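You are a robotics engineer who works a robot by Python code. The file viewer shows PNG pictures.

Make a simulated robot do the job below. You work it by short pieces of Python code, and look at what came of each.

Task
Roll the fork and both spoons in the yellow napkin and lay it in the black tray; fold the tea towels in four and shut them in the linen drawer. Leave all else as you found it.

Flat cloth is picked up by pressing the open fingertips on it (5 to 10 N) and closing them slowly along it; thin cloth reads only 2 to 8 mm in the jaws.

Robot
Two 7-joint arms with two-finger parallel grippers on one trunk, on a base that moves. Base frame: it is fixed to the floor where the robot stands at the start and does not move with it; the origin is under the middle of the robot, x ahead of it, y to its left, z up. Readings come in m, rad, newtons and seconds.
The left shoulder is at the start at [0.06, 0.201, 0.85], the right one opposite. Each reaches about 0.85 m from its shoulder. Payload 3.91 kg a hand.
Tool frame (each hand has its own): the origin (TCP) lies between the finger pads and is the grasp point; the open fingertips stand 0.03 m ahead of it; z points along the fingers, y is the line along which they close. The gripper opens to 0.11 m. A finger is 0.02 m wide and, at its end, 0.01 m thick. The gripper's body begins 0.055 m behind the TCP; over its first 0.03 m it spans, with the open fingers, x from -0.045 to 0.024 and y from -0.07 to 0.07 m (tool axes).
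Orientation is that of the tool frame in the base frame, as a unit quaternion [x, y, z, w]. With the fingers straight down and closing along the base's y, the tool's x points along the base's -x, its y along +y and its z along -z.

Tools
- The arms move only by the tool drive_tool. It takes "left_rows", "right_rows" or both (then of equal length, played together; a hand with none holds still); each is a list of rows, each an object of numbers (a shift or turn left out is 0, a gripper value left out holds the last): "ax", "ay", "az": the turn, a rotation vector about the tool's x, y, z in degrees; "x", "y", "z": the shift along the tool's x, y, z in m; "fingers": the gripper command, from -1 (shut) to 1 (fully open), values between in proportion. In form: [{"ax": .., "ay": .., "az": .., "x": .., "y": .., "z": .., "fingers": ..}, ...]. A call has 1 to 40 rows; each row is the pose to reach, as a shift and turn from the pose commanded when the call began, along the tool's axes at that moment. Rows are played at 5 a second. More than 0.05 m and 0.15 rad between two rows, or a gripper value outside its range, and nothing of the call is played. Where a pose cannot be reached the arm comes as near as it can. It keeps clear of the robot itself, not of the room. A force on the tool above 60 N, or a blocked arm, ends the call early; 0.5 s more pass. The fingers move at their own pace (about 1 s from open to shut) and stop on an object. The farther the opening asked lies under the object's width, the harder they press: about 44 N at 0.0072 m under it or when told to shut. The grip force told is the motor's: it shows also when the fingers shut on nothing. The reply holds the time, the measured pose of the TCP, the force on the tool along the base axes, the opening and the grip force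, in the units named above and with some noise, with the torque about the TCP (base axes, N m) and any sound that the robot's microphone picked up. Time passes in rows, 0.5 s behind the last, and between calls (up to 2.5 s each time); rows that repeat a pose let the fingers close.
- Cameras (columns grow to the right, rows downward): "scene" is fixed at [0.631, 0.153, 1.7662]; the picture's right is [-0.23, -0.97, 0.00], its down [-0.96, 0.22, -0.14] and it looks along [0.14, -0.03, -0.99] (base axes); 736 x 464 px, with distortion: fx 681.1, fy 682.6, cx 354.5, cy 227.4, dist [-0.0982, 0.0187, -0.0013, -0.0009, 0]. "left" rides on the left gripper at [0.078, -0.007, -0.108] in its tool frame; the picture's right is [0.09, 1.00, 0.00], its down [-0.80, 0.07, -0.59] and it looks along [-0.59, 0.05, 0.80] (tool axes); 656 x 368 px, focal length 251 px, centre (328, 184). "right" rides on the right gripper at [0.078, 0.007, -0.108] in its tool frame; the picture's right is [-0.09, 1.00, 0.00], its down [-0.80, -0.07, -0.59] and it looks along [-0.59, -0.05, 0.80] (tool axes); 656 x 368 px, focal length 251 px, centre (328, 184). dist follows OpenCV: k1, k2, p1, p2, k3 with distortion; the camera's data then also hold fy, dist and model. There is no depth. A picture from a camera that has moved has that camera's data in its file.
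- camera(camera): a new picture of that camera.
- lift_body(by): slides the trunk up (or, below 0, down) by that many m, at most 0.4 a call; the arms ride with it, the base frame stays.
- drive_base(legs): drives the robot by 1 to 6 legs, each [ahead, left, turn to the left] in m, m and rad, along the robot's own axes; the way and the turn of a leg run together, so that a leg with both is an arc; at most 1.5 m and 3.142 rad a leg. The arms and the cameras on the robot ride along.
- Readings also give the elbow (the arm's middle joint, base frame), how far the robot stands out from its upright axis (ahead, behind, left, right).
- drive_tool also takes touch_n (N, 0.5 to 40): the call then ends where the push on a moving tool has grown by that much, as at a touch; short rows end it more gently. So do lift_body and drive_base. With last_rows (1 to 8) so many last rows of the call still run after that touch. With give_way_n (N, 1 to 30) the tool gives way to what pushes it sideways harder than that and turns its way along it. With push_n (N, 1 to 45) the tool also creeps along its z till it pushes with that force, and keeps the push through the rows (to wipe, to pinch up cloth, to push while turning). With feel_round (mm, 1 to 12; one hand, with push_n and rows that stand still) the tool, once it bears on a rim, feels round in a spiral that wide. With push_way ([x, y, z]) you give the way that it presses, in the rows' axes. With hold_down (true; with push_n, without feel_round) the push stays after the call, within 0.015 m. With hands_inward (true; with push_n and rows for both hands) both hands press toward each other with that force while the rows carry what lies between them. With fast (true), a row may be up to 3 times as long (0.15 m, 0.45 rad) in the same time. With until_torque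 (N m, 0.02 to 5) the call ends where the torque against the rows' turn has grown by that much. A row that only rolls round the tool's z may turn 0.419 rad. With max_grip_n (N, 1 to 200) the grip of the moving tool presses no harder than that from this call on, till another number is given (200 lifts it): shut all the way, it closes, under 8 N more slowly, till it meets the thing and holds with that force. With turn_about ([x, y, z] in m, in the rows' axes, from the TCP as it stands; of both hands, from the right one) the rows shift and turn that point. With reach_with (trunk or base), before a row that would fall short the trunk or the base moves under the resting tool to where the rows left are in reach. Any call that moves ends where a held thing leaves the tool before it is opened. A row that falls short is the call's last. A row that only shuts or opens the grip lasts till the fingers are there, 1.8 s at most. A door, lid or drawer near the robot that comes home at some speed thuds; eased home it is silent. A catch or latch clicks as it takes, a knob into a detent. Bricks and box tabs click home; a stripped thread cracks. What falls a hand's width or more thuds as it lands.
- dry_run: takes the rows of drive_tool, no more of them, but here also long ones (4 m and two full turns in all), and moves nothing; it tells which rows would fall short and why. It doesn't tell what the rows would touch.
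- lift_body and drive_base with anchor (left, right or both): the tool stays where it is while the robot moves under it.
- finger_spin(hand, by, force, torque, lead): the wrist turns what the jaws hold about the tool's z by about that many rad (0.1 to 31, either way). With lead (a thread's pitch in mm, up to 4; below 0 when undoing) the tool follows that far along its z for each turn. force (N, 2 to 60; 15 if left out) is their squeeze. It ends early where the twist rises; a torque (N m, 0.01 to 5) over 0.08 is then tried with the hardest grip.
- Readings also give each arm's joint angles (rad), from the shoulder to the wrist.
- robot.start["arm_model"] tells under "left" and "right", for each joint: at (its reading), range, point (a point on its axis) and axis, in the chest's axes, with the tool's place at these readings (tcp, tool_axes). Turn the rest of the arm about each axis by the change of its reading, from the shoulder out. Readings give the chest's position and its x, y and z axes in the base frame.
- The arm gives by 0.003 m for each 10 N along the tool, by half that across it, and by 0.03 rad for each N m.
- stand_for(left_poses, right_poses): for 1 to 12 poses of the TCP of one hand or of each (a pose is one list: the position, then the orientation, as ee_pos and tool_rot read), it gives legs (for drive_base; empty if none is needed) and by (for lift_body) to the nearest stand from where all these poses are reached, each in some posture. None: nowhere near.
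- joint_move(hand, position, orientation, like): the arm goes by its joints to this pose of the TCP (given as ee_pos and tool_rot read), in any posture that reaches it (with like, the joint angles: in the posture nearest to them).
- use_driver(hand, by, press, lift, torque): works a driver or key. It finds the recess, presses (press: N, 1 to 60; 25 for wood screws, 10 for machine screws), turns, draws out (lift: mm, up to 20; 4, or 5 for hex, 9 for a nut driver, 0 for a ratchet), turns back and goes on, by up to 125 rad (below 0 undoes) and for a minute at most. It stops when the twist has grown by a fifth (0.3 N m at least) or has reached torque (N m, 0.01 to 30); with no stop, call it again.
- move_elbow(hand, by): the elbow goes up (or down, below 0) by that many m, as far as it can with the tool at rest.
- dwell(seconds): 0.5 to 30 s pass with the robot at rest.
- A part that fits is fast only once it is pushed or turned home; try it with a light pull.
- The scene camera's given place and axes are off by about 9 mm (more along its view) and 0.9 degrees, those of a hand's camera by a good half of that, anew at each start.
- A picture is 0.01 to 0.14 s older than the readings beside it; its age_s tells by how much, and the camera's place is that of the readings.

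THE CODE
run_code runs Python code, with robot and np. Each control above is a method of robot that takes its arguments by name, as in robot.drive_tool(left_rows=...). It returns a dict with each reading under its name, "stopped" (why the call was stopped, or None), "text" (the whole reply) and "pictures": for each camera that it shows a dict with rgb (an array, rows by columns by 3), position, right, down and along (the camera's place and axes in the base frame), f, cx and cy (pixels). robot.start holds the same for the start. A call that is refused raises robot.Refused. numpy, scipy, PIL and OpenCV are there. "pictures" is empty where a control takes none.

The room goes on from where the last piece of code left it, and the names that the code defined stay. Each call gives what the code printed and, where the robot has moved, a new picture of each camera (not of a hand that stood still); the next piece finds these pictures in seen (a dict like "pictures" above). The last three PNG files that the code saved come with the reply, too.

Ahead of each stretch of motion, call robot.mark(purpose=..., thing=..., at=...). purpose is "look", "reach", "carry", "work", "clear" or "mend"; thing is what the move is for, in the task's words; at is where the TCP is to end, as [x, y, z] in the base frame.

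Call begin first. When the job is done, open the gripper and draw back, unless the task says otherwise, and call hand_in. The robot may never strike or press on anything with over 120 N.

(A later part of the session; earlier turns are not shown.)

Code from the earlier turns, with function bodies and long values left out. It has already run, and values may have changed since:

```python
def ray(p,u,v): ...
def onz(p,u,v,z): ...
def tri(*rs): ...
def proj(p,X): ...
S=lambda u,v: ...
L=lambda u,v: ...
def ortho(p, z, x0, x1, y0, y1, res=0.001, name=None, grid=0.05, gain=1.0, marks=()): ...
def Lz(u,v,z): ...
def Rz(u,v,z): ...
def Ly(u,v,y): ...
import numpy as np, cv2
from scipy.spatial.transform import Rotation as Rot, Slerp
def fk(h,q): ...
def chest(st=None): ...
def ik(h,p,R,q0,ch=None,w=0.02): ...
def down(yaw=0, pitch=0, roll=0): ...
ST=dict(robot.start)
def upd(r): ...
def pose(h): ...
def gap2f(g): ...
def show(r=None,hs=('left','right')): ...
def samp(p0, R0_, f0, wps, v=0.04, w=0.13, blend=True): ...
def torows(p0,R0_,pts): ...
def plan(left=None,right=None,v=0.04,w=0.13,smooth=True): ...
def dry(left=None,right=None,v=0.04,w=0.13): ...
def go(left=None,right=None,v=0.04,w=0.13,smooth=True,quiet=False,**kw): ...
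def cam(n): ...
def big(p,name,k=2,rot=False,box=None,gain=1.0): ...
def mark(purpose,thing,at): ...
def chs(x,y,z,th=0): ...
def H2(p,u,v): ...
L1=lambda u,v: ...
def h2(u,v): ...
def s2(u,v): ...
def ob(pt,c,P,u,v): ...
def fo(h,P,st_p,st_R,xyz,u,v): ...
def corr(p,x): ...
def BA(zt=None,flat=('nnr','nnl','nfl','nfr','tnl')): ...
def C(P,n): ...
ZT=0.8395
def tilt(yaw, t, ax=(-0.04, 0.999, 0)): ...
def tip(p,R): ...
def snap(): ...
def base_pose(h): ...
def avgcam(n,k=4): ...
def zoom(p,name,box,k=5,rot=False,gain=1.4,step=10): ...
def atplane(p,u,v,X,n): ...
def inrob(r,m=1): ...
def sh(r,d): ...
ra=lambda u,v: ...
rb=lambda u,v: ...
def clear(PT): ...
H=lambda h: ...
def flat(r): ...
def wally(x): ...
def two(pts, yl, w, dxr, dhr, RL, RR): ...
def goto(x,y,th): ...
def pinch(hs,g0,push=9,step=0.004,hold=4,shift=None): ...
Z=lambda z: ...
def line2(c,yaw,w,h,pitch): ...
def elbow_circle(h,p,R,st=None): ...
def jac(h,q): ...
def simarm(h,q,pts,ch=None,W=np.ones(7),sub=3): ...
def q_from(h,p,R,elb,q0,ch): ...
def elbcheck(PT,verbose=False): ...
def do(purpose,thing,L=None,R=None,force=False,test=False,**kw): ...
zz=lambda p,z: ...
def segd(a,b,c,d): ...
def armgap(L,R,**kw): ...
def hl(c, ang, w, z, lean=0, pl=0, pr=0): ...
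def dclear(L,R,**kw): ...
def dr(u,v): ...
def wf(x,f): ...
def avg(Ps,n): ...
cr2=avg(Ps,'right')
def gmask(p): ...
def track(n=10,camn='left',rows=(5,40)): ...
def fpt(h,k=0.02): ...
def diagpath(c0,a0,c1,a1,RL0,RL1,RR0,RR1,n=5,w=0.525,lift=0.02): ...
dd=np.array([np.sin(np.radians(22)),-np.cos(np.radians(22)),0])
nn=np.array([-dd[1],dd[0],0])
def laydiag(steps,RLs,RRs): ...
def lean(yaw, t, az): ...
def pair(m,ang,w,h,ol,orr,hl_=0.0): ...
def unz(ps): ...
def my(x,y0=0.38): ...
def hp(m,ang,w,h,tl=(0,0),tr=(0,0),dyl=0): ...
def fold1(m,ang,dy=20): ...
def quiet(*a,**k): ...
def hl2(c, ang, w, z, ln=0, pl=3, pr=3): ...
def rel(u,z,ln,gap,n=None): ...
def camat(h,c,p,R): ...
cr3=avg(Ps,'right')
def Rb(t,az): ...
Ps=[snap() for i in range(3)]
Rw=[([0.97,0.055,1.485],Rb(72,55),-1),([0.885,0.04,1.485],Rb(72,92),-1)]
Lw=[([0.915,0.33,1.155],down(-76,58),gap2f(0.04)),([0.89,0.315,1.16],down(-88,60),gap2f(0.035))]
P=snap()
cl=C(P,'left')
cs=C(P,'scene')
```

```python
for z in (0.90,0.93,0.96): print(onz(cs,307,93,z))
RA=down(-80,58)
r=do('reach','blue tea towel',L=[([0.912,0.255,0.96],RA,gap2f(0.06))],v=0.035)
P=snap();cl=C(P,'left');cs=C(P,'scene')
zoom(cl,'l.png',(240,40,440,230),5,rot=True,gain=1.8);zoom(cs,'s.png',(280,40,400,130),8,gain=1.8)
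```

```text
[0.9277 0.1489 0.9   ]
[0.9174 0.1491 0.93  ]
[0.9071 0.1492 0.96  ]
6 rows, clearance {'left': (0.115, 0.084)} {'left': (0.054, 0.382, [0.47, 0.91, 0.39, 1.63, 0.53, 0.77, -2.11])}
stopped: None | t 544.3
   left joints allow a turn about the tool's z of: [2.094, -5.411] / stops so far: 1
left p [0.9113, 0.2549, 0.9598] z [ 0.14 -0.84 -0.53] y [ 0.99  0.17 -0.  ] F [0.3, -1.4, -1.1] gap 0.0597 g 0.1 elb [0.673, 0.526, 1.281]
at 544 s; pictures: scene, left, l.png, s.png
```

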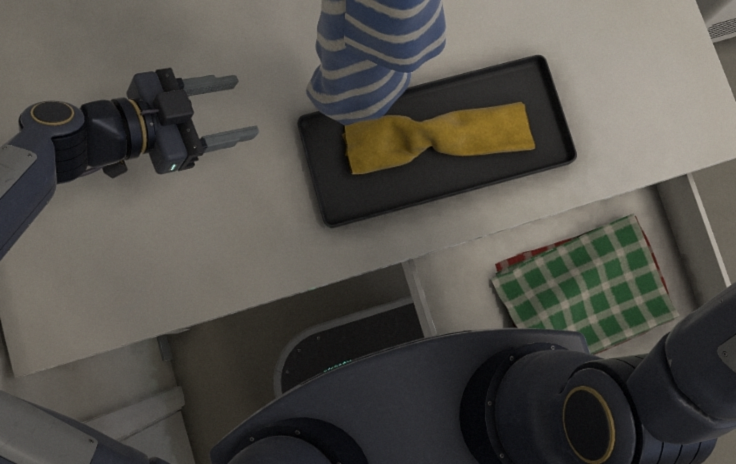

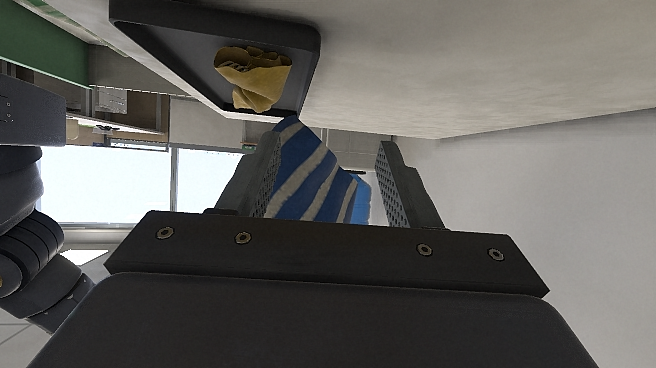

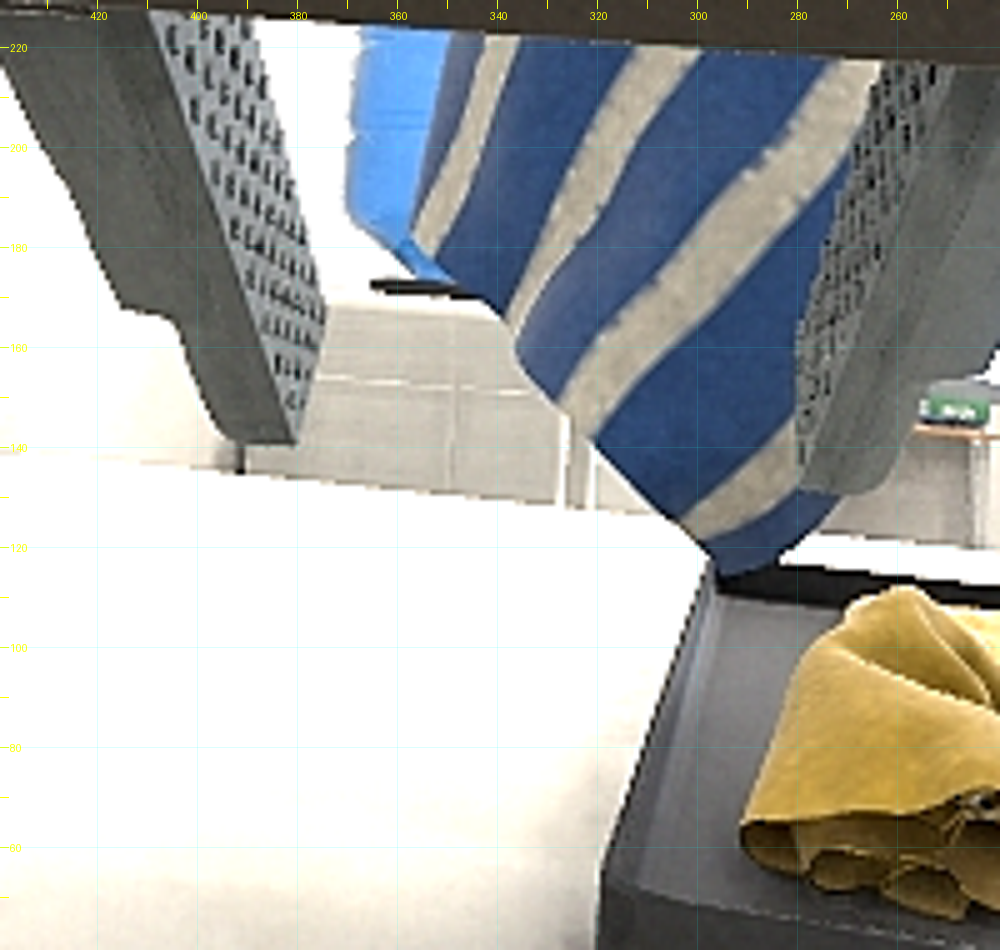

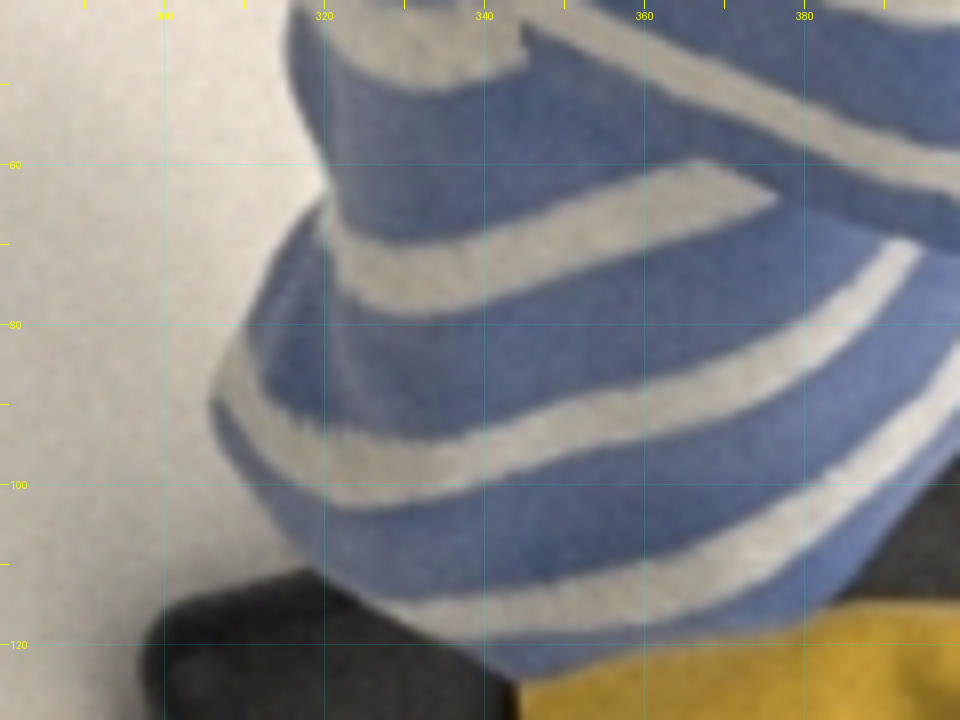

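```python
tp,e=tri(ray(cl,295,114),ray(cs,345,125));print(tp,e)
print(tri(ray(cl,301,123),ray(cs,331,117)),tri(ray(cl,323,144),ray(cs,307,87)))
RA=down(-78,56)
G=tp+np.array([0.0,0.002,0.022]);T=G-RA[:,2]*0.012;print(T)
Lw=[(T-RA[:,2]*0.05-Z(0.018),RA,gap2f(0.06)),(T,RA,gap2f(0.06)),(T,RA,-1,3)]
do('reach','blue tea towel',L=Lw,v=0.025,test=True)
```

```text
[0.8881 0.1101 0.8996] [0.013473313909830843, 0.013473313909830835]
(array([0.8964, 0.1262, 0.9112]), [0.010646185578535649, 0.010646185578535586]) (array([0.9254, 0.1476, 0.934 ]), [0.0016105399155582649, 0.0016105399155584158])
[0.886  0.1219 0.9283]
left
[[ 0.68  0.52  1.28  0.46  0.92  0.42  1.67  0.52  0.7  -2.1 ]
 [ 0.69  0.51  1.28  0.43  0.95  0.45  1.76  0.56  0.55 -2.11]
 [ 0.7   0.5   1.27  0.39  0.99  0.49  1.81  0.6   0.4  -2.13]
 [ 0.72  0.48  1.25  0.31  1.07  0.51  1.78  0.62  0.32 -2.11]
 [ 0.72  0.48  1.25  0.31  1.07  0.51  1.78  0.62  0.32 -2.11]]
NOT RUN 10 rows: every row is in reach {'left': (0.189, 0.057)} {'left': (0.056, 0.351, [0.31, 1.07, 0.51, 1.78, 0.62, 0.32, -2.11])}
at 544 s; pictures: scene
```

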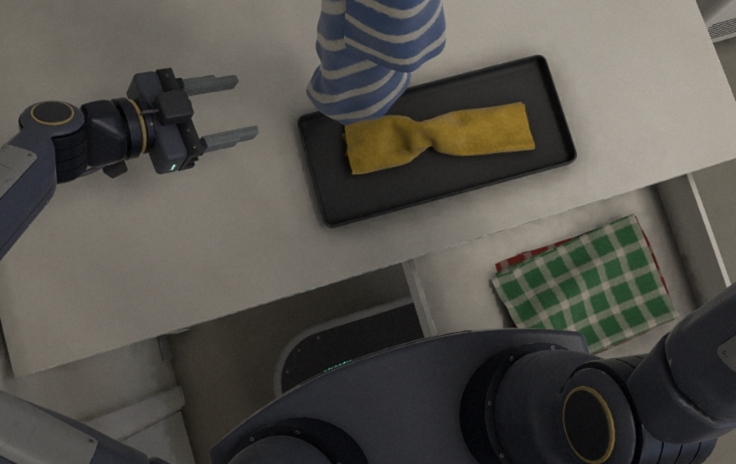

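```python
s2=np.array([0.9254,0.1476,0.934])
for uv in [(301,123),(295,114),(337,162)]:
    o,d=ray(cl,*uv)
    for y in (0.16,0.145,0.13,0.115,0.10):
        X=o+d*(y-o[1])/d[1];print(uv,X.round(3),round(np.linalg.norm(X-s2),3),proj(cs,X)[0].round(0))
# stripe period from the first look
print(tri(ray(cr3,317.5,150.3),ray(cr2,152,196))[0])
```

```text
(301, 123) [0.904 0.16  0.919] 0.029 [[302. 108.]]
(301, 123) [0.905 0.145 0.917] 0.027 [[313. 105.]]
(301, 123) [0.906 0.13  0.915] 0.032 [[324. 102.]]
(301, 123) [0.908 0.115 0.913] 0.043 [[335.  99.]]
(301, 123) [0.909 0.1   0.91 ] 0.056 [[346.  96.]]
(295, 114) [0.898 0.16  0.912] 0.037 [[303. 114.]]
(295, 114) [0.899 0.145 0.909] 0.036 [[314. 111.]]
(295, 114) [0.9   0.13  0.907] 0.041 [[326. 108.]]
(295, 114) [0.901 0.115 0.904] 0.051 [[337. 106.]]
(295, 114) [0.902 0.1   0.901] 0.062 [[348. 103.]]
(337, 162) [0.939 0.16  0.951] 0.025 [[294.  73.]]
(337, 162) [0.943 0.145 0.95 ] 0.024 [[305.  68.]]
(337, 162) [0.947 0.13  0.95 ] 0.032 [[316.  63.]]
(337, 162) [0.95  0.115 0.95 ] 0.044 [[327.  57.]]
(337, 162) [0.954 0.1   0.95 ] 0.058 [[338.  52.]]
[ 1.1709 -0.3058  0.8959]
at 544 s; pictures: none, as the robot has not moved
```

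```python
RA=down(-80,68)
G=np.array([0.899,0.126,0.922]);T=G-RA[:,2]*0.012
Lw=[(T-RA[:,2]*0.06-Z(0.016),RA,gap2f(0.07)),(T,RA,gap2f(0.07))]
r=do('reach','blue tea towel',L=Lw,v=0.025)
P=snap();cl=C(P,'left')
zoom(cl,'l.png',(240,60,440,230),5,rot=True,gain=1.8)
```

```text
6 rows, clearance {'left': (0.184, 0.027)} {'left': (0.034, 0.298, [0.47, 1.19, 0.59, 1.69, 0.65, 0.5, -2.3])}
stopped: None | t 546.1
   left joints allow a turn about the tool's z of: [2.094, -5.585] / stops so far: 1
left p [0.8979, 0.1368, 0.9266] z [ 0.16 -0.91 -0.38] y [0.98 0.18 0.01] F [0.4, -1.5, -0.9] gap 0.0698 g 0.1 elb [0.7149, 0.519, 1.199]
at 546 s; pictures: scene, left, l.png
```

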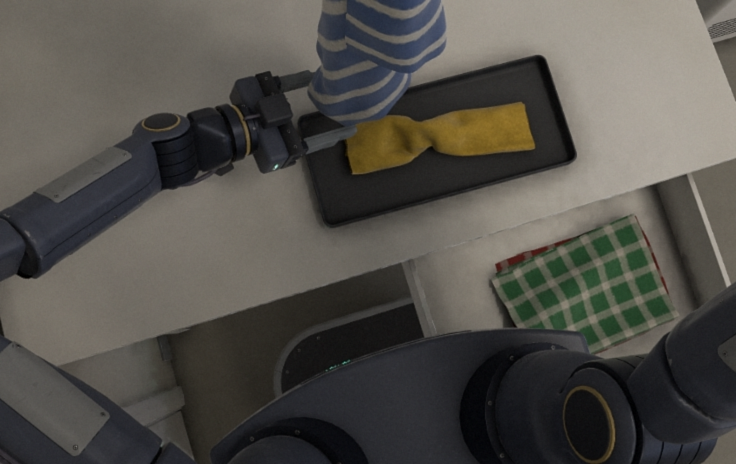

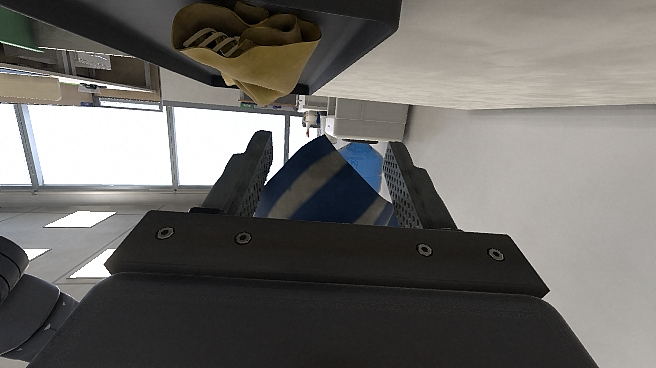

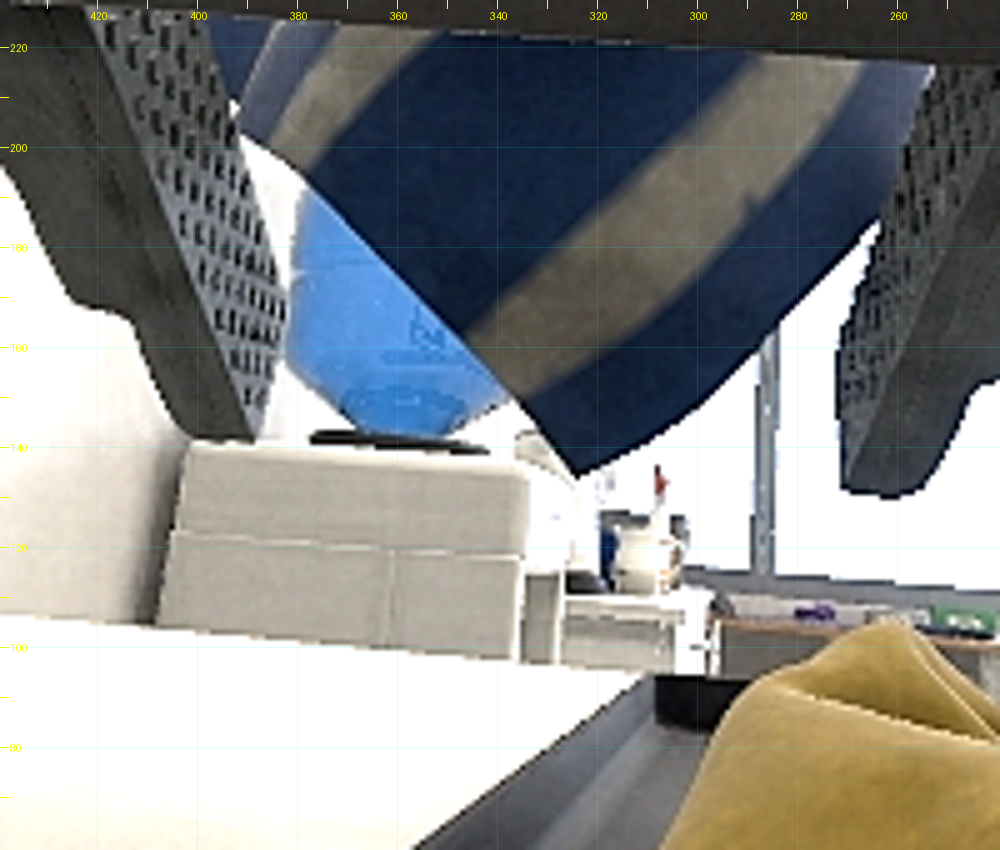

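```python
o,d=ray(cl,324,134)
for y in (0.14,0.125,0.11): print((o+d*(y-o[1])/d[1]).round(3))
r=do('reach','blue tea towel',L=[(T,RA,-1,3)])
P=snap();big(P['left'],'l.png',2,rot=True,gain=1.8)
```

```text
[0.893 0.14  0.904]
[0.896 0.125 0.905]
[0.899 0.11  0.906]
3 rows, clearance {'left': (0.271, 0.027)} {'left': (0.062, 0.298, [0.47, 1.19, 0.59, 1.69, 0.65, 0.5, -2.3])}
stopped: None | t 548.0
   left joints allow a turn about the tool's z of: [2.094, -5.585] / stops so far: 1
left p [0.8972, 0.137, 0.9269] z [ 0.16 -0.91 -0.37] y [ 0.98  0.18 -0.  ] F [0.3, -1.6, -1.0] gap 0.0225 g 0.0 elb [0.715, 0.52, 1.199]
at 548 s; pictures: scene, left, l.png
```

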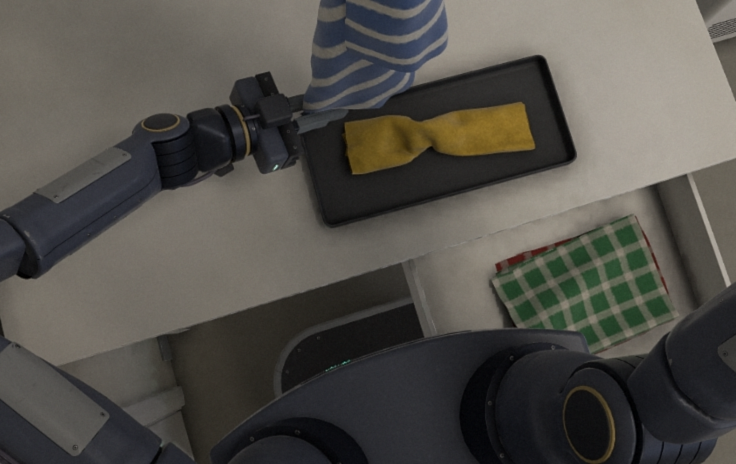

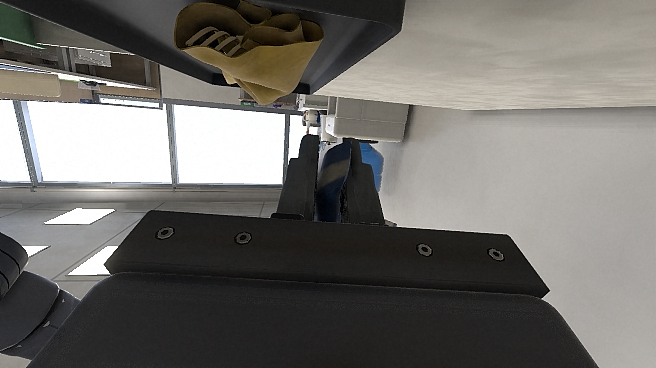

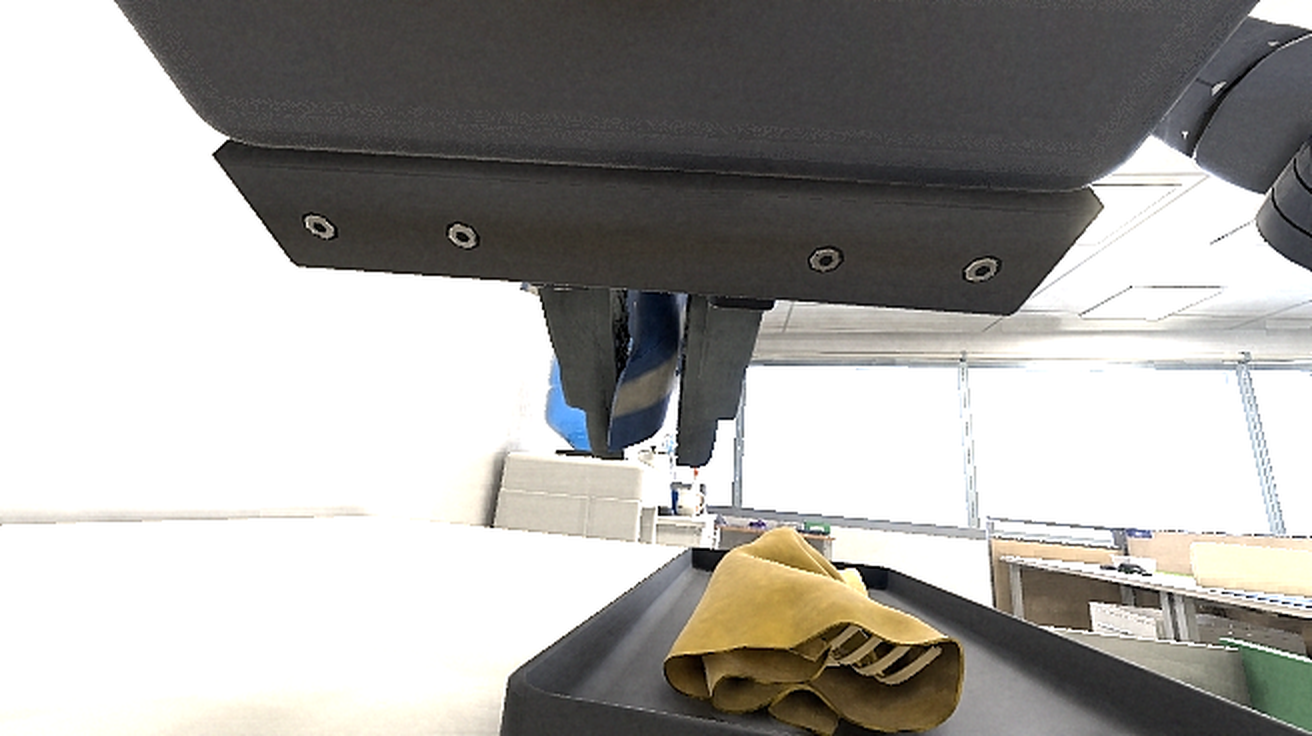

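```python
r=upd(robot.dwell(seconds=1));show(r)
c0,a0=fpt('left',0.012),fpt('right',0.025);print(c0,a0,np.linalg.norm(c0-a0))
from scipy.spatial.transform import Slerp
def diag2(c0,a0,c1,a1,RL1,RR1,n=5,w=0.53,lift=0.03):
    d0=(a0-c0)/np.linalg.norm(a0-c0);d1=(a1-c1)/np.linalg.norm(a1-c1);Lw=[];Rw=[]
    sl=Slerp([0,1],Rot.from_matrix([pose('left')[1],RL1]));sr=Slerp([0,1],Rot.from_matrix([pose('right')[1],RR1]))
    for i in range(1,n+1):
        t=i/n;d=d0*(1-t)+d1*t;d/=np.linalg.norm(d);m=(c0+a0)/2*(1-t)+(c1+a1)/2*t+Z(lift*np.sin(np.pi*t))
        ww=w if i<n else np.linalg.norm(a1-c1)
        RL=sl(t).as_matrix();RR=sr(t).as_matrix()
        Lw.append((m-d*ww/2-RL[:,2]*0.012,RL,-1));Rw.append((m+d*ww/2-RR[:,2]*0.025,RR,-1))
    return Lw,Rw
c1=np.array([0.86,0.42,1.16]);a1=c1+dd*0.54
Lw,Rw=diag2(c0,a0,c1,a1,down(-62,20),lean(125,50,50))
do('work','blue tea towel',L=Lw,R=Rw,test=True,v=0.03)
P=snap();big(P['left'],'l.png',2,rot=True,gain=1.8)
```

```text
stopped: None | t 550.8
   stops so far: 1
left p [0.8971, 0.1368, 0.9265] z [ 0.16 -0.91 -0.37] y [ 0.98  0.18 -0.01] F [0.1, -1.6, -0.9] gap 0.0025 g 44.3 elb [0.715, 0.52, 1.198]
right p [0.8844, 0.0407, 1.4845] z [-0.03  0.95 -0.31] y [ 0.01 -0.31 -0.95] F [-2.7, -0.9, -3.6] gap 0.002 g 14.3 elb [0.611, -0.203, 1.414]
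[0.899  0.1258 0.922 ] [0.8836 0.0645 1.4767] 0.5583445946787314
left
[[ 0.7   0.52  1.23  0.47  1.09  0.56  1.74  0.65  0.51 -2.24]
 [ 0.67  0.52  1.29  0.46  0.9   0.47  1.8   0.62  0.55 -2.12]
 [ 0.64  0.52  1.33  0.45  0.74  0.39  1.83  0.58  0.63 -2.02]
 [ 0.61  0.51  1.36  0.44  0.61  0.32  1.84  0.51  0.71 -1.93]
 [ 0.58  0.49  1.39  0.41  0.48  0.25  1.82  0.43  0.81 -1.81]
 [ 0.56  0.48  1.41  0.39  0.38  0.19  1.78  0.34  0.92 -1.71]
 [ 0.54  0.47  1.42  0.34  0.31  0.16  1.72  0.25  1.01 -1.58]
 [ 0.53  0.46  1.43  0.3   0.26  0.13  1.65  0.15  1.1  -1.47]
 [ 0.52  0.46  1.43  0.24  0.25  0.11  1.57  0.02  1.19 -1.34]]
right
[[ 0.61 -0.2   1.41  0.22  0.39  0.56  0.83  0.6   1.58 -2.65]
 [ 0.62 -0.21  1.41  0.24  0.4   0.52  0.79  0.56  1.58 -2.6 ]
 [ 0.62 -0.21  1.41  0.27  0.42  0.48  0.78  0.53  1.58 -2.58]
 [ 0.63 -0.21  1.4   0.3   0.44  0.45  0.75  0.5   1.57 -2.57]
 [ 0.62 -0.22  1.4   0.35  0.44  0.41  0.83  0.49  1.5  -2.6 ]
 [ 0.63 -0.23  1.4   0.38  0.45  0.38  0.9   0.46  1.41 -2.62]
 [ 0.63 -0.23  1.39  0.4   0.45  0.35  1.02  0.45  1.28 -2.64]
 [ 0.63 -0.23  1.39  0.41  0.47  0.31  1.12  0.43  1.14 -2.64]
 [ 0.64 -0.23  1.39  0.38  0.49  0.27  1.24  0.39  0.95 -2.6 ]]
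NOT RUN 18 rows: every row is in reach {'left': (0.097, 0.047), 'right': (0.617, 0.316)} {'left': (0.056, 0.33, [0.21, 0.24, 0.1, 1.52, -0.04, 1.23, -1.28]), 'right': (0.779, 0.485, [0.36, 0.52, 0.24, 1.29, 0.37, 0.86, -2.58])}
at 551 s; pictures: scene, left, l.png
```

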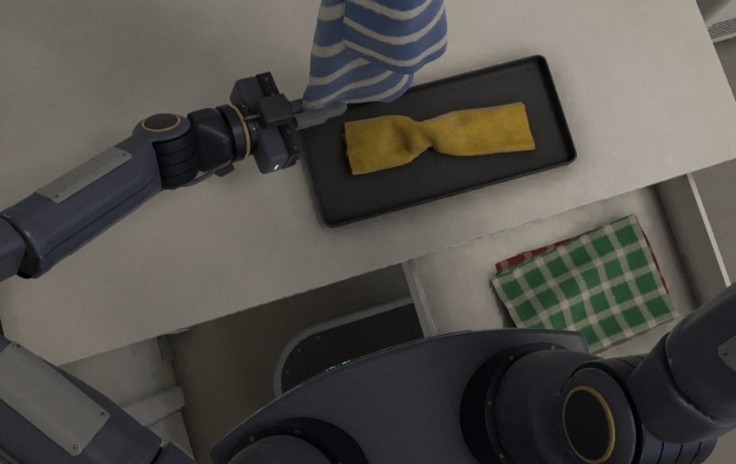

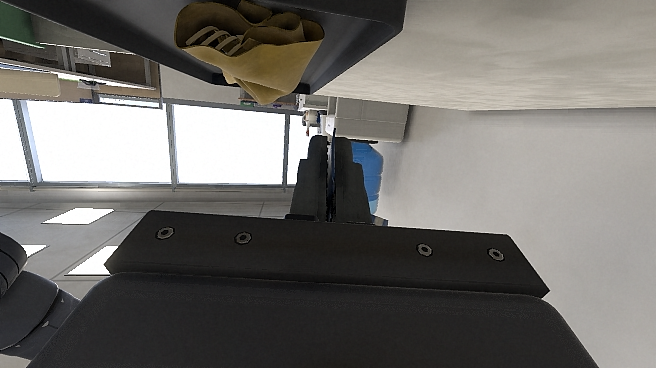

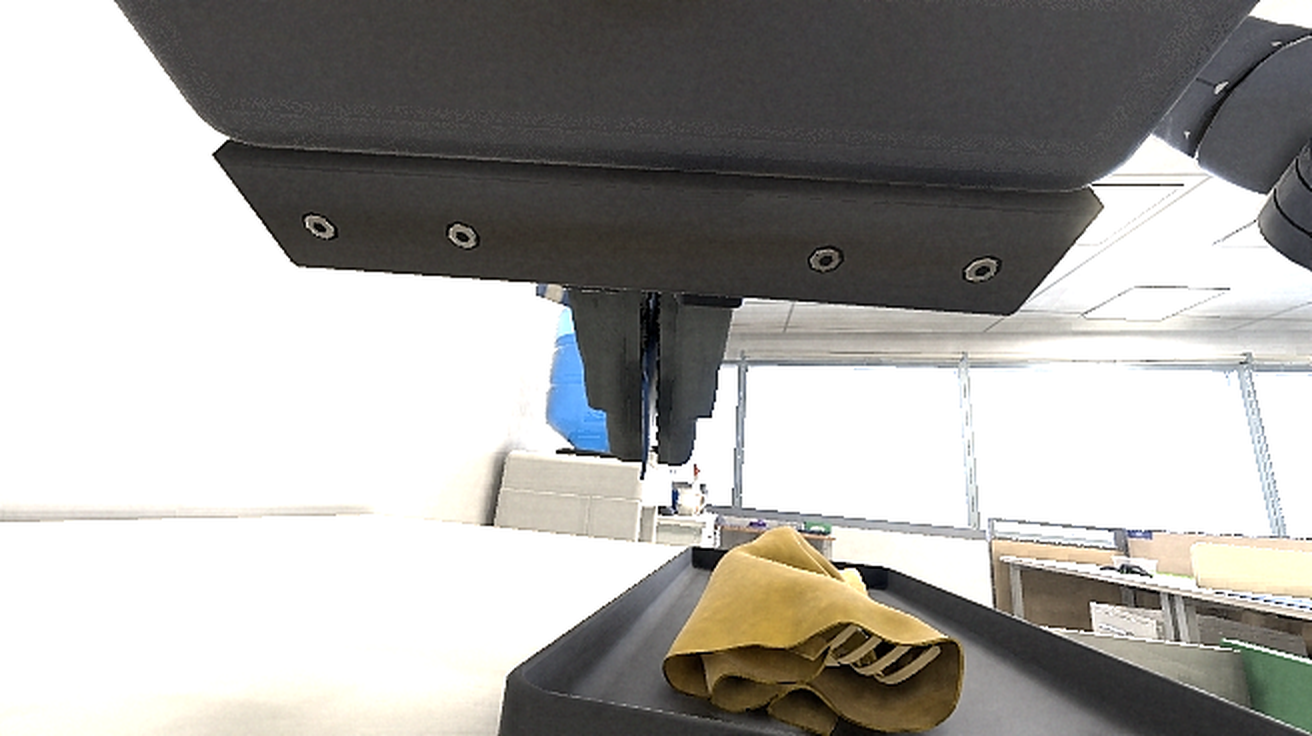

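```python
Lw,Rw=diag2(c0,a0,c1,a1,down(-62,20),down(35,52))
def pr_(m,ang,w,h,RL,RR,hr=0):
    d=np.array([np.cos(np.radians(ang)),np.sin(np.radians(ang)),0]);m=np.r_[m,ZT+h]
    return (m-d*w/2-RL[:,2]*0.025,RL,-1),(m+d*w/2+Z(hr)-RR[:,2]*0.022,RR,-1)
cE=c1+nn*0.2;aE=a1+nn*0.2;cE[2]=aE[2]=0.9
L2=[(cE,down(-52,16),-1),(cE+Z(0.05),down(-50,10),-1),([0.975,0.13,0.92],down(-18),-1),([0.975,0.13,0.873],down(-18),-1)]
R2=[(aE-[0.02,0,0],down(20,55),-1)]*4
seq=[pr_((1.08,0.15),-45,0.27,0.2,down(-45,10),down(25,60)),pr_((1.17,0.385),-86,0.29,0.5,lean(-82,68,8),down(28,76)),pr_((0.94,0.371),-87,0.3,0.225,lean(-85,17,25),down(55,58)),pr_((0.735,0.368),-88,0.3,0.02,lean(-86,10,140),down(80,42),0.005)]
L3,R3=unz(seq)
B,PT=plan(Lw+L2+L3,Rw+R2+R3,0.04)
for h in PT:
    E,Q=simarm(h,ST[h+'_joint angles'],PT[h]);print(h);print(np.round(np.c_[E,Q,[wally(e[0])-e[1]-0.06 for e in E]],2)[::4])
print(armgap(Lw+L2+L3,Rw+R2+R3).min())
```

```text
left
[[ 0.71  0.52  1.22  0.47  1.11  0.56  1.73  0.65  0.5  -2.25  0.06]
 [ 0.66  0.52  1.31  0.46  0.82  0.43  1.82  0.6   0.59 -2.07  0.06]
 [ 0.6   0.5   1.38  0.43  0.54  0.28  1.83  0.48  0.76 -1.87  0.07]
 [ 0.55  0.48  1.41  0.37  0.34  0.17  1.75  0.3   0.97 -1.64  0.09]
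 [ 0.52  0.46  1.43  0.28  0.25  0.12  1.62  0.1   1.13 -1.42  0.11]
 [ 0.55  0.46  1.42  0.22  0.33  0.09  1.5  -0.05  1.17 -1.28  0.11]
 [ 0.65  0.48  1.35  0.27  0.7   0.04  1.28 -0.08  1.   -1.28  0.1 ]
 [ 0.73  0.48  1.24  0.3   1.1   0.01  0.83 -0.08  1.03 -1.26  0.1 ]
 [ 0.73  0.42  1.29  0.07  1.03 -0.12  0.98 -0.15  1.02 -0.9   0.16]
 [ 0.74  0.33  1.31 -0.25  1.06 -0.22  1.17 -0.14  0.92 -0.39  0.25]
 [ 0.73  0.23  1.29 -0.52  1.22 -0.28  1.09 -0.07  0.99  0.06  0.35]
 [ 0.73  0.27  1.32 -0.47  1.11 -0.25  1.2  -0.11  0.91 -0.13  0.32]
 [ 0.68  0.35  1.38 -0.32  0.79 -0.14  1.25 -0.16  1.05 -0.58  0.23]
 [ 0.64  0.37  1.41 -0.31  0.63 -0.21  1.19 -0.37  0.92 -0.82  0.2 ]
 [ 0.63  0.41  1.41 -0.15  0.57 -0.15  1.03 -0.44  0.68 -1.19  0.17]
 [ 0.63  0.45  1.39  0.09  0.58  0.04  0.88 -0.34  0.57 -1.62  0.13]
 [ 0.59  0.45  1.41  0.1   0.44 -0.03  1.24 -0.39  0.73 -1.58  0.12]
 [ 0.59  0.45  1.41  0.11  0.45 -0.1   1.48 -0.44  0.88 -1.57  0.12]
 [ 0.59  0.46  1.4   0.16  0.47 -0.17  1.79 -0.51  0.73 -1.53  0.11]
 [ 0.64  0.47  1.37  0.22  0.63 -0.29  1.99 -0.63  0.55 -1.45  0.11]]
right
[[ 0.61 -0.21  1.42  0.25  0.37  0.57  0.9   0.66  1.54 -2.63  0.78]
 [ 0.58 -0.22  1.42  0.36  0.29  0.49  1.04  0.74  1.38 -2.4   0.79]
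 [ 0.57 -0.22  1.42  0.43  0.26  0.39  1.16  0.77  1.22 -2.16  0.79]
 [ 0.57 -0.22  1.42  0.44  0.27  0.3   1.32  0.74  0.98 -1.92  0.79]
 [ 0.59 -0.22  1.42  0.34  0.33  0.19  1.46  0.63  0.71 -1.56  0.79]
 [ 0.65 -0.2   1.4   0.19  0.5   0.05  1.47  0.53  0.48 -1.19  0.77]
 [ 0.74 -0.18  1.31  0.2   0.89  0.13  1.28  0.6   0.19 -1.26  0.77]
 [ 0.81 -0.12  1.18  0.12  1.36  0.04  0.78  0.64  0.13 -1.18  0.7 ]
 [ 0.81 -0.12  1.18  0.12  1.36  0.04  0.78  0.64  0.13 -1.18  0.7 ]
 [ 0.81 -0.12  1.18  0.12  1.36  0.04  0.78  0.64  0.13 -1.18  0.7 ]
 [ 0.81 -0.12  1.18  0.12  1.36  0.04  0.78  0.64  0.13 -1.18  0.7 ]
 [ 0.8  -0.14  1.23  0.13  1.2   0.15  1.    0.62  0.04 -1.24  0.72]
 [ 0.76 -0.14  1.31  0.06  0.94  0.18  1.27  0.64 -0.01 -1.22  0.73]
 [ 0.73 -0.08  1.36 -0.25  0.85 -0.08  1.21  0.76  0.06 -1.08  0.66]
 [ 0.69 -0.    1.38 -0.58  0.89 -0.48  0.99  0.78  0.23 -0.79  0.58]
 [ 0.67  0.02  1.39 -0.7   0.89 -0.57  0.92  0.76  0.29 -0.7   0.56]
 [ 0.68 -0.09  1.4  -0.33  0.67  0.12  1.5   0.76  0.04 -1.23  0.67]
 [ 0.71 -0.17  1.36  0.08  0.74  0.57  1.86  0.57 -0.1  -1.38  0.75]
 [ 0.75 -0.18  1.31  0.17  0.89  0.61  2.09  0.41 -0.22 -1.47  0.76]
 [ 0.79 -0.14  1.25  0.13  1.13  0.5   2.21  0.28 -0.36 -1.58  0.73]]
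0.209
at 551 s; pictures: none, as the robot has not moved
```

```python
r=do('work','blue tea towel',L=Lw,R=Rw,v=0.03)
upd(robot.dwell(seconds=2))
P=snap();big(P['scene'],'s.png',3,box=(0,0,450,240),gain=1.5);big(P['left'],'l.png',2,rot=True,gain=1.4);big(P['right'],'r.png',2,rot=True,gain=1.4)
```

```text
20 rows, clearance {'left': (0.097, 0.042), 'right': (0.614, 0.313)} {'left': (0.056, 0.322, [0.21, 0.24, 0.11, 1.52, -0.04, 1.23, -1.28]), 'right': (0.774, 0.511, [0.18, 0.41, 0.04, 1.49, 0.5, 0.57, -1.17])}
stopped: None | t 555.9
   left joints allow a turn about the tool's z of: [1.745, -4.363] / right joints allow a turn about the tool's z of: [4.538, -2.967] / stops so far: 1
left p [0.8569, 0.4242, 1.1706] z [ 0.16 -0.3  -0.94] y [0.88 0.47 0.  ] F [0.2, -1.8, -1.3] gap 0.0025 g 44.1 elb [0.517, 0.457, 1.432]
right p [1.0461, -0.0917, 1.175] z [ 0.65  0.45 -0.61] y [-0.57  0.82  0.  ] F [-2.3, -0.6, -1.7] gap 0.002 g 14.9 elb [0.619, -0.2, 1.412]
at 558 s; pictures: scene, right, left, s.png, l.png, r.png
```

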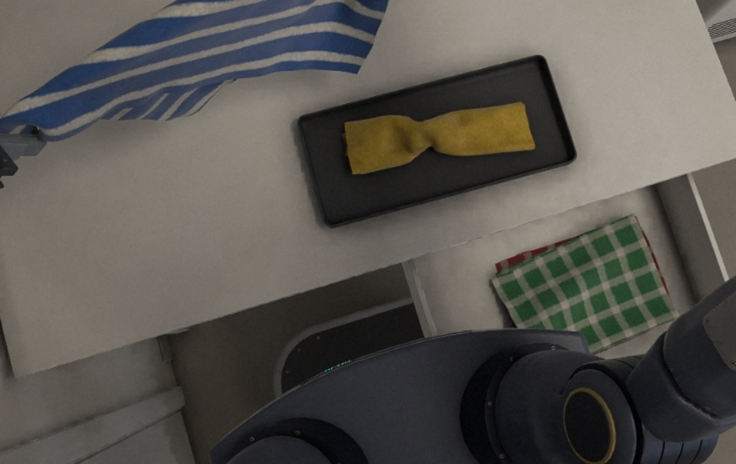

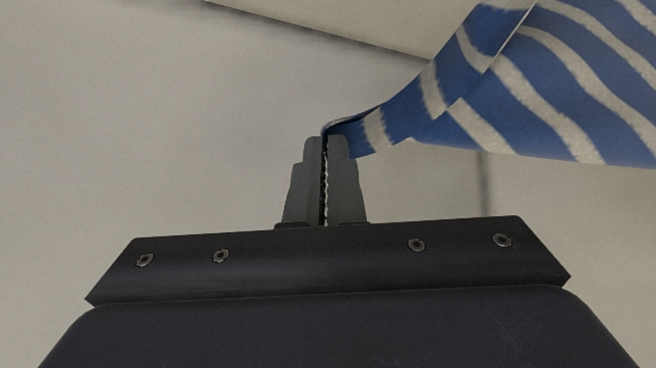

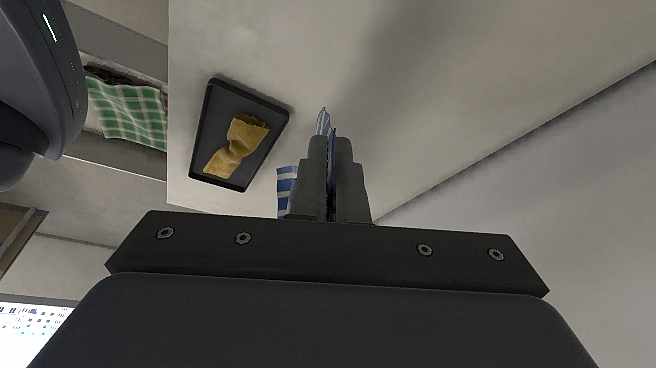

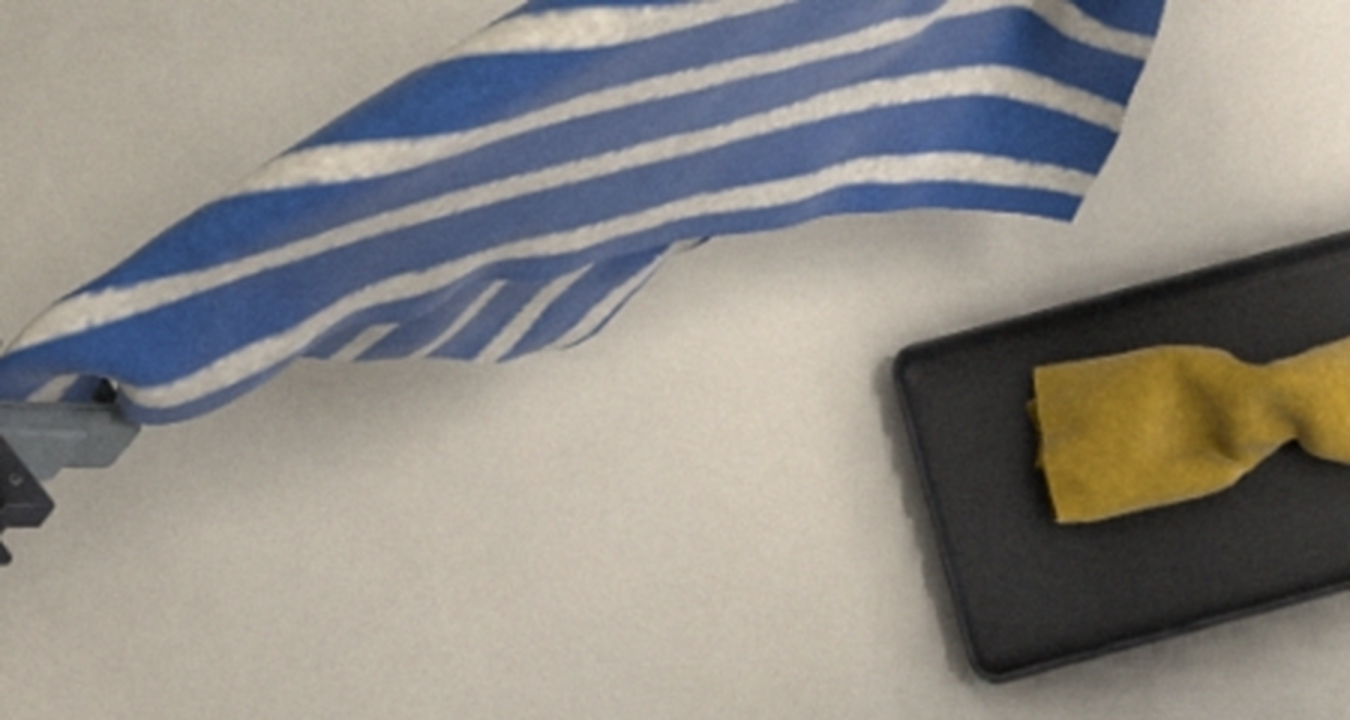

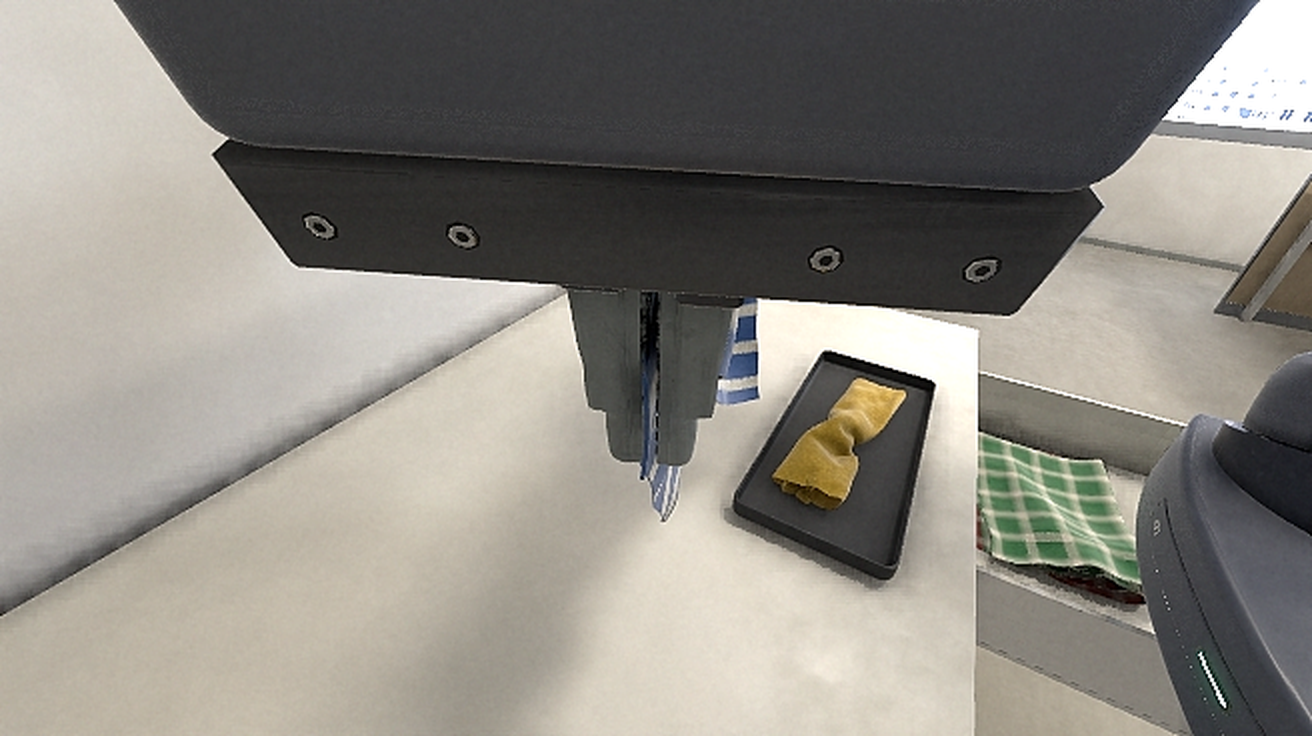

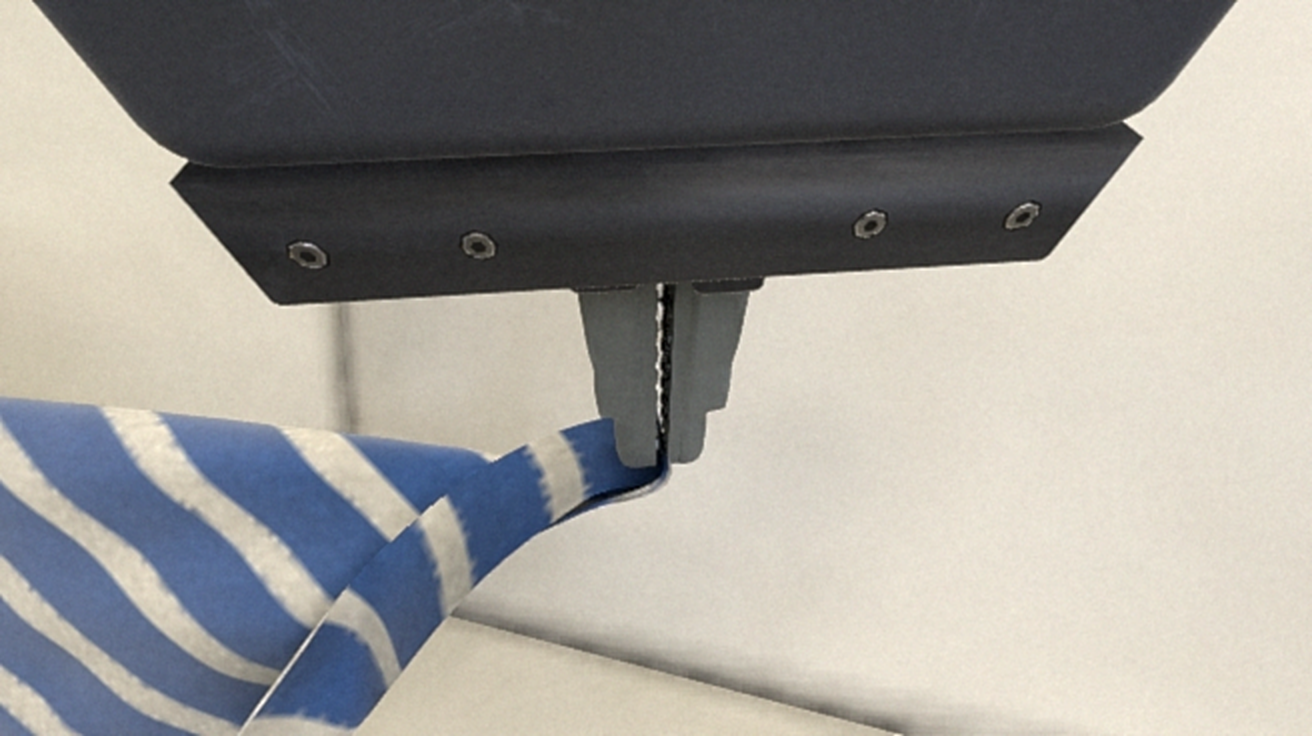

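```python
cl=C(P,'left');cs=C(P,'scene')
Bp,e=tri(ray(cl,276,167.5),ray(cs,358,73.5));print(Bp,e)
Dp,e=tri(ray(cl,324.5,107.5),ray(cs,189,116));print(Dp,e)
print(tri(ray(cl,295,165),ray(cs,300,70)))
c0,a0=fpt('left',0.012),fpt('right',0.025);print(c0,a0,np.linalg.norm(c0-a0))
```

```text
[0.9315 0.0793 0.9205] [0.000402092088898965, 0.0004020920888993858]
[0.9193 0.2987 0.9474] [0.0022627057114840924, 0.002262705711484114]
(array([0.9437, 0.1514, 0.9517]), [0.0025611016286118953, 0.002561101628611847])
[0.8589 0.4206 1.1593] [ 1.0625 -0.0805  1.1598] 0.5408123514454927
at 558 s; pictures: none, as the robot has not moved
```

```python
def laydiag(steps,RLs,RRs):
    Lw=[];Rw=[]
    for (s,h),rl,rr in zip(steps,RLs,RRs):
        RL=down(*rl);RR=down(*rr);c=c0+nn*s;a=a0+nn*s;c[2]=ZT+h+0.006;a[2]=ZT+h
        Lw.append((c-RL[:,2]*0.012,RL,-1));Rw.append((a-RR[:,2]*0.025,RR,-1))
    return Lw,Rw
Lw,Rw=laydiag([(0.03,0.265),(0.045,0.23),(0.09,0.18),(0.155,0.112),(0.212,0.052)],[(-62,20),(-61,20),(-58,19),(-55,17),(-52,14)],[(35,52),(35,52),(33,54),(29,56),(24,58)])
r=do('work','blue tea towel',L=Lw,R=Rw,v=0.03)
if r:
    Ps=[snap() for i in range(3)];cs=avg(Ps,'scene')
    big(cs,'s.png',3,box=(0,0,450,240),gain=1.5);big(Ps[0]['left'],'l.png',2,rot=True,gain=1.4);big(Ps[0]['right'],'r.png',2,rot=True,gain=1.4)
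```

```text
15 rows, clearance {'left': (0.047, 0.114), 'right': (0.627, 0.028)} {'left': (0.094, 0.321, [0.29, 1.18, -0.01, 0.68, -0.1, 1.11, -1.26]), 'right': (0.719, 0.262, [0.18, 1.4, 0.15, 0.68, 0.64, 0.21, -1.32])}
stopped: None | t 561.4
   left joints allow a turn about the tool's z of: [1.92, -4.538] / right joints allow a turn about the tool's z of: [4.538, -2.618] / stops so far: 1
left p [1.0541, 0.5027, 0.9088] z [ 0.15 -0.19 -0.97] y [0.79 0.61 0.  ] F [0.1, -1.1, -1.1] gap 0.0025 g 43.7 elb [0.738, 0.47, 1.226]
right p [1.2395, -0.0084, 0.9054] z [ 0.77  0.35 -0.53] y [-0.42  0.91  0.  ] F [-2.5, -1.6, -1.7] gap 0.002 g 14.6 elb [0.809, -0.136, 1.166]
at 562 s; pictures: scene, right, left, s.png, l.png, r.png
```

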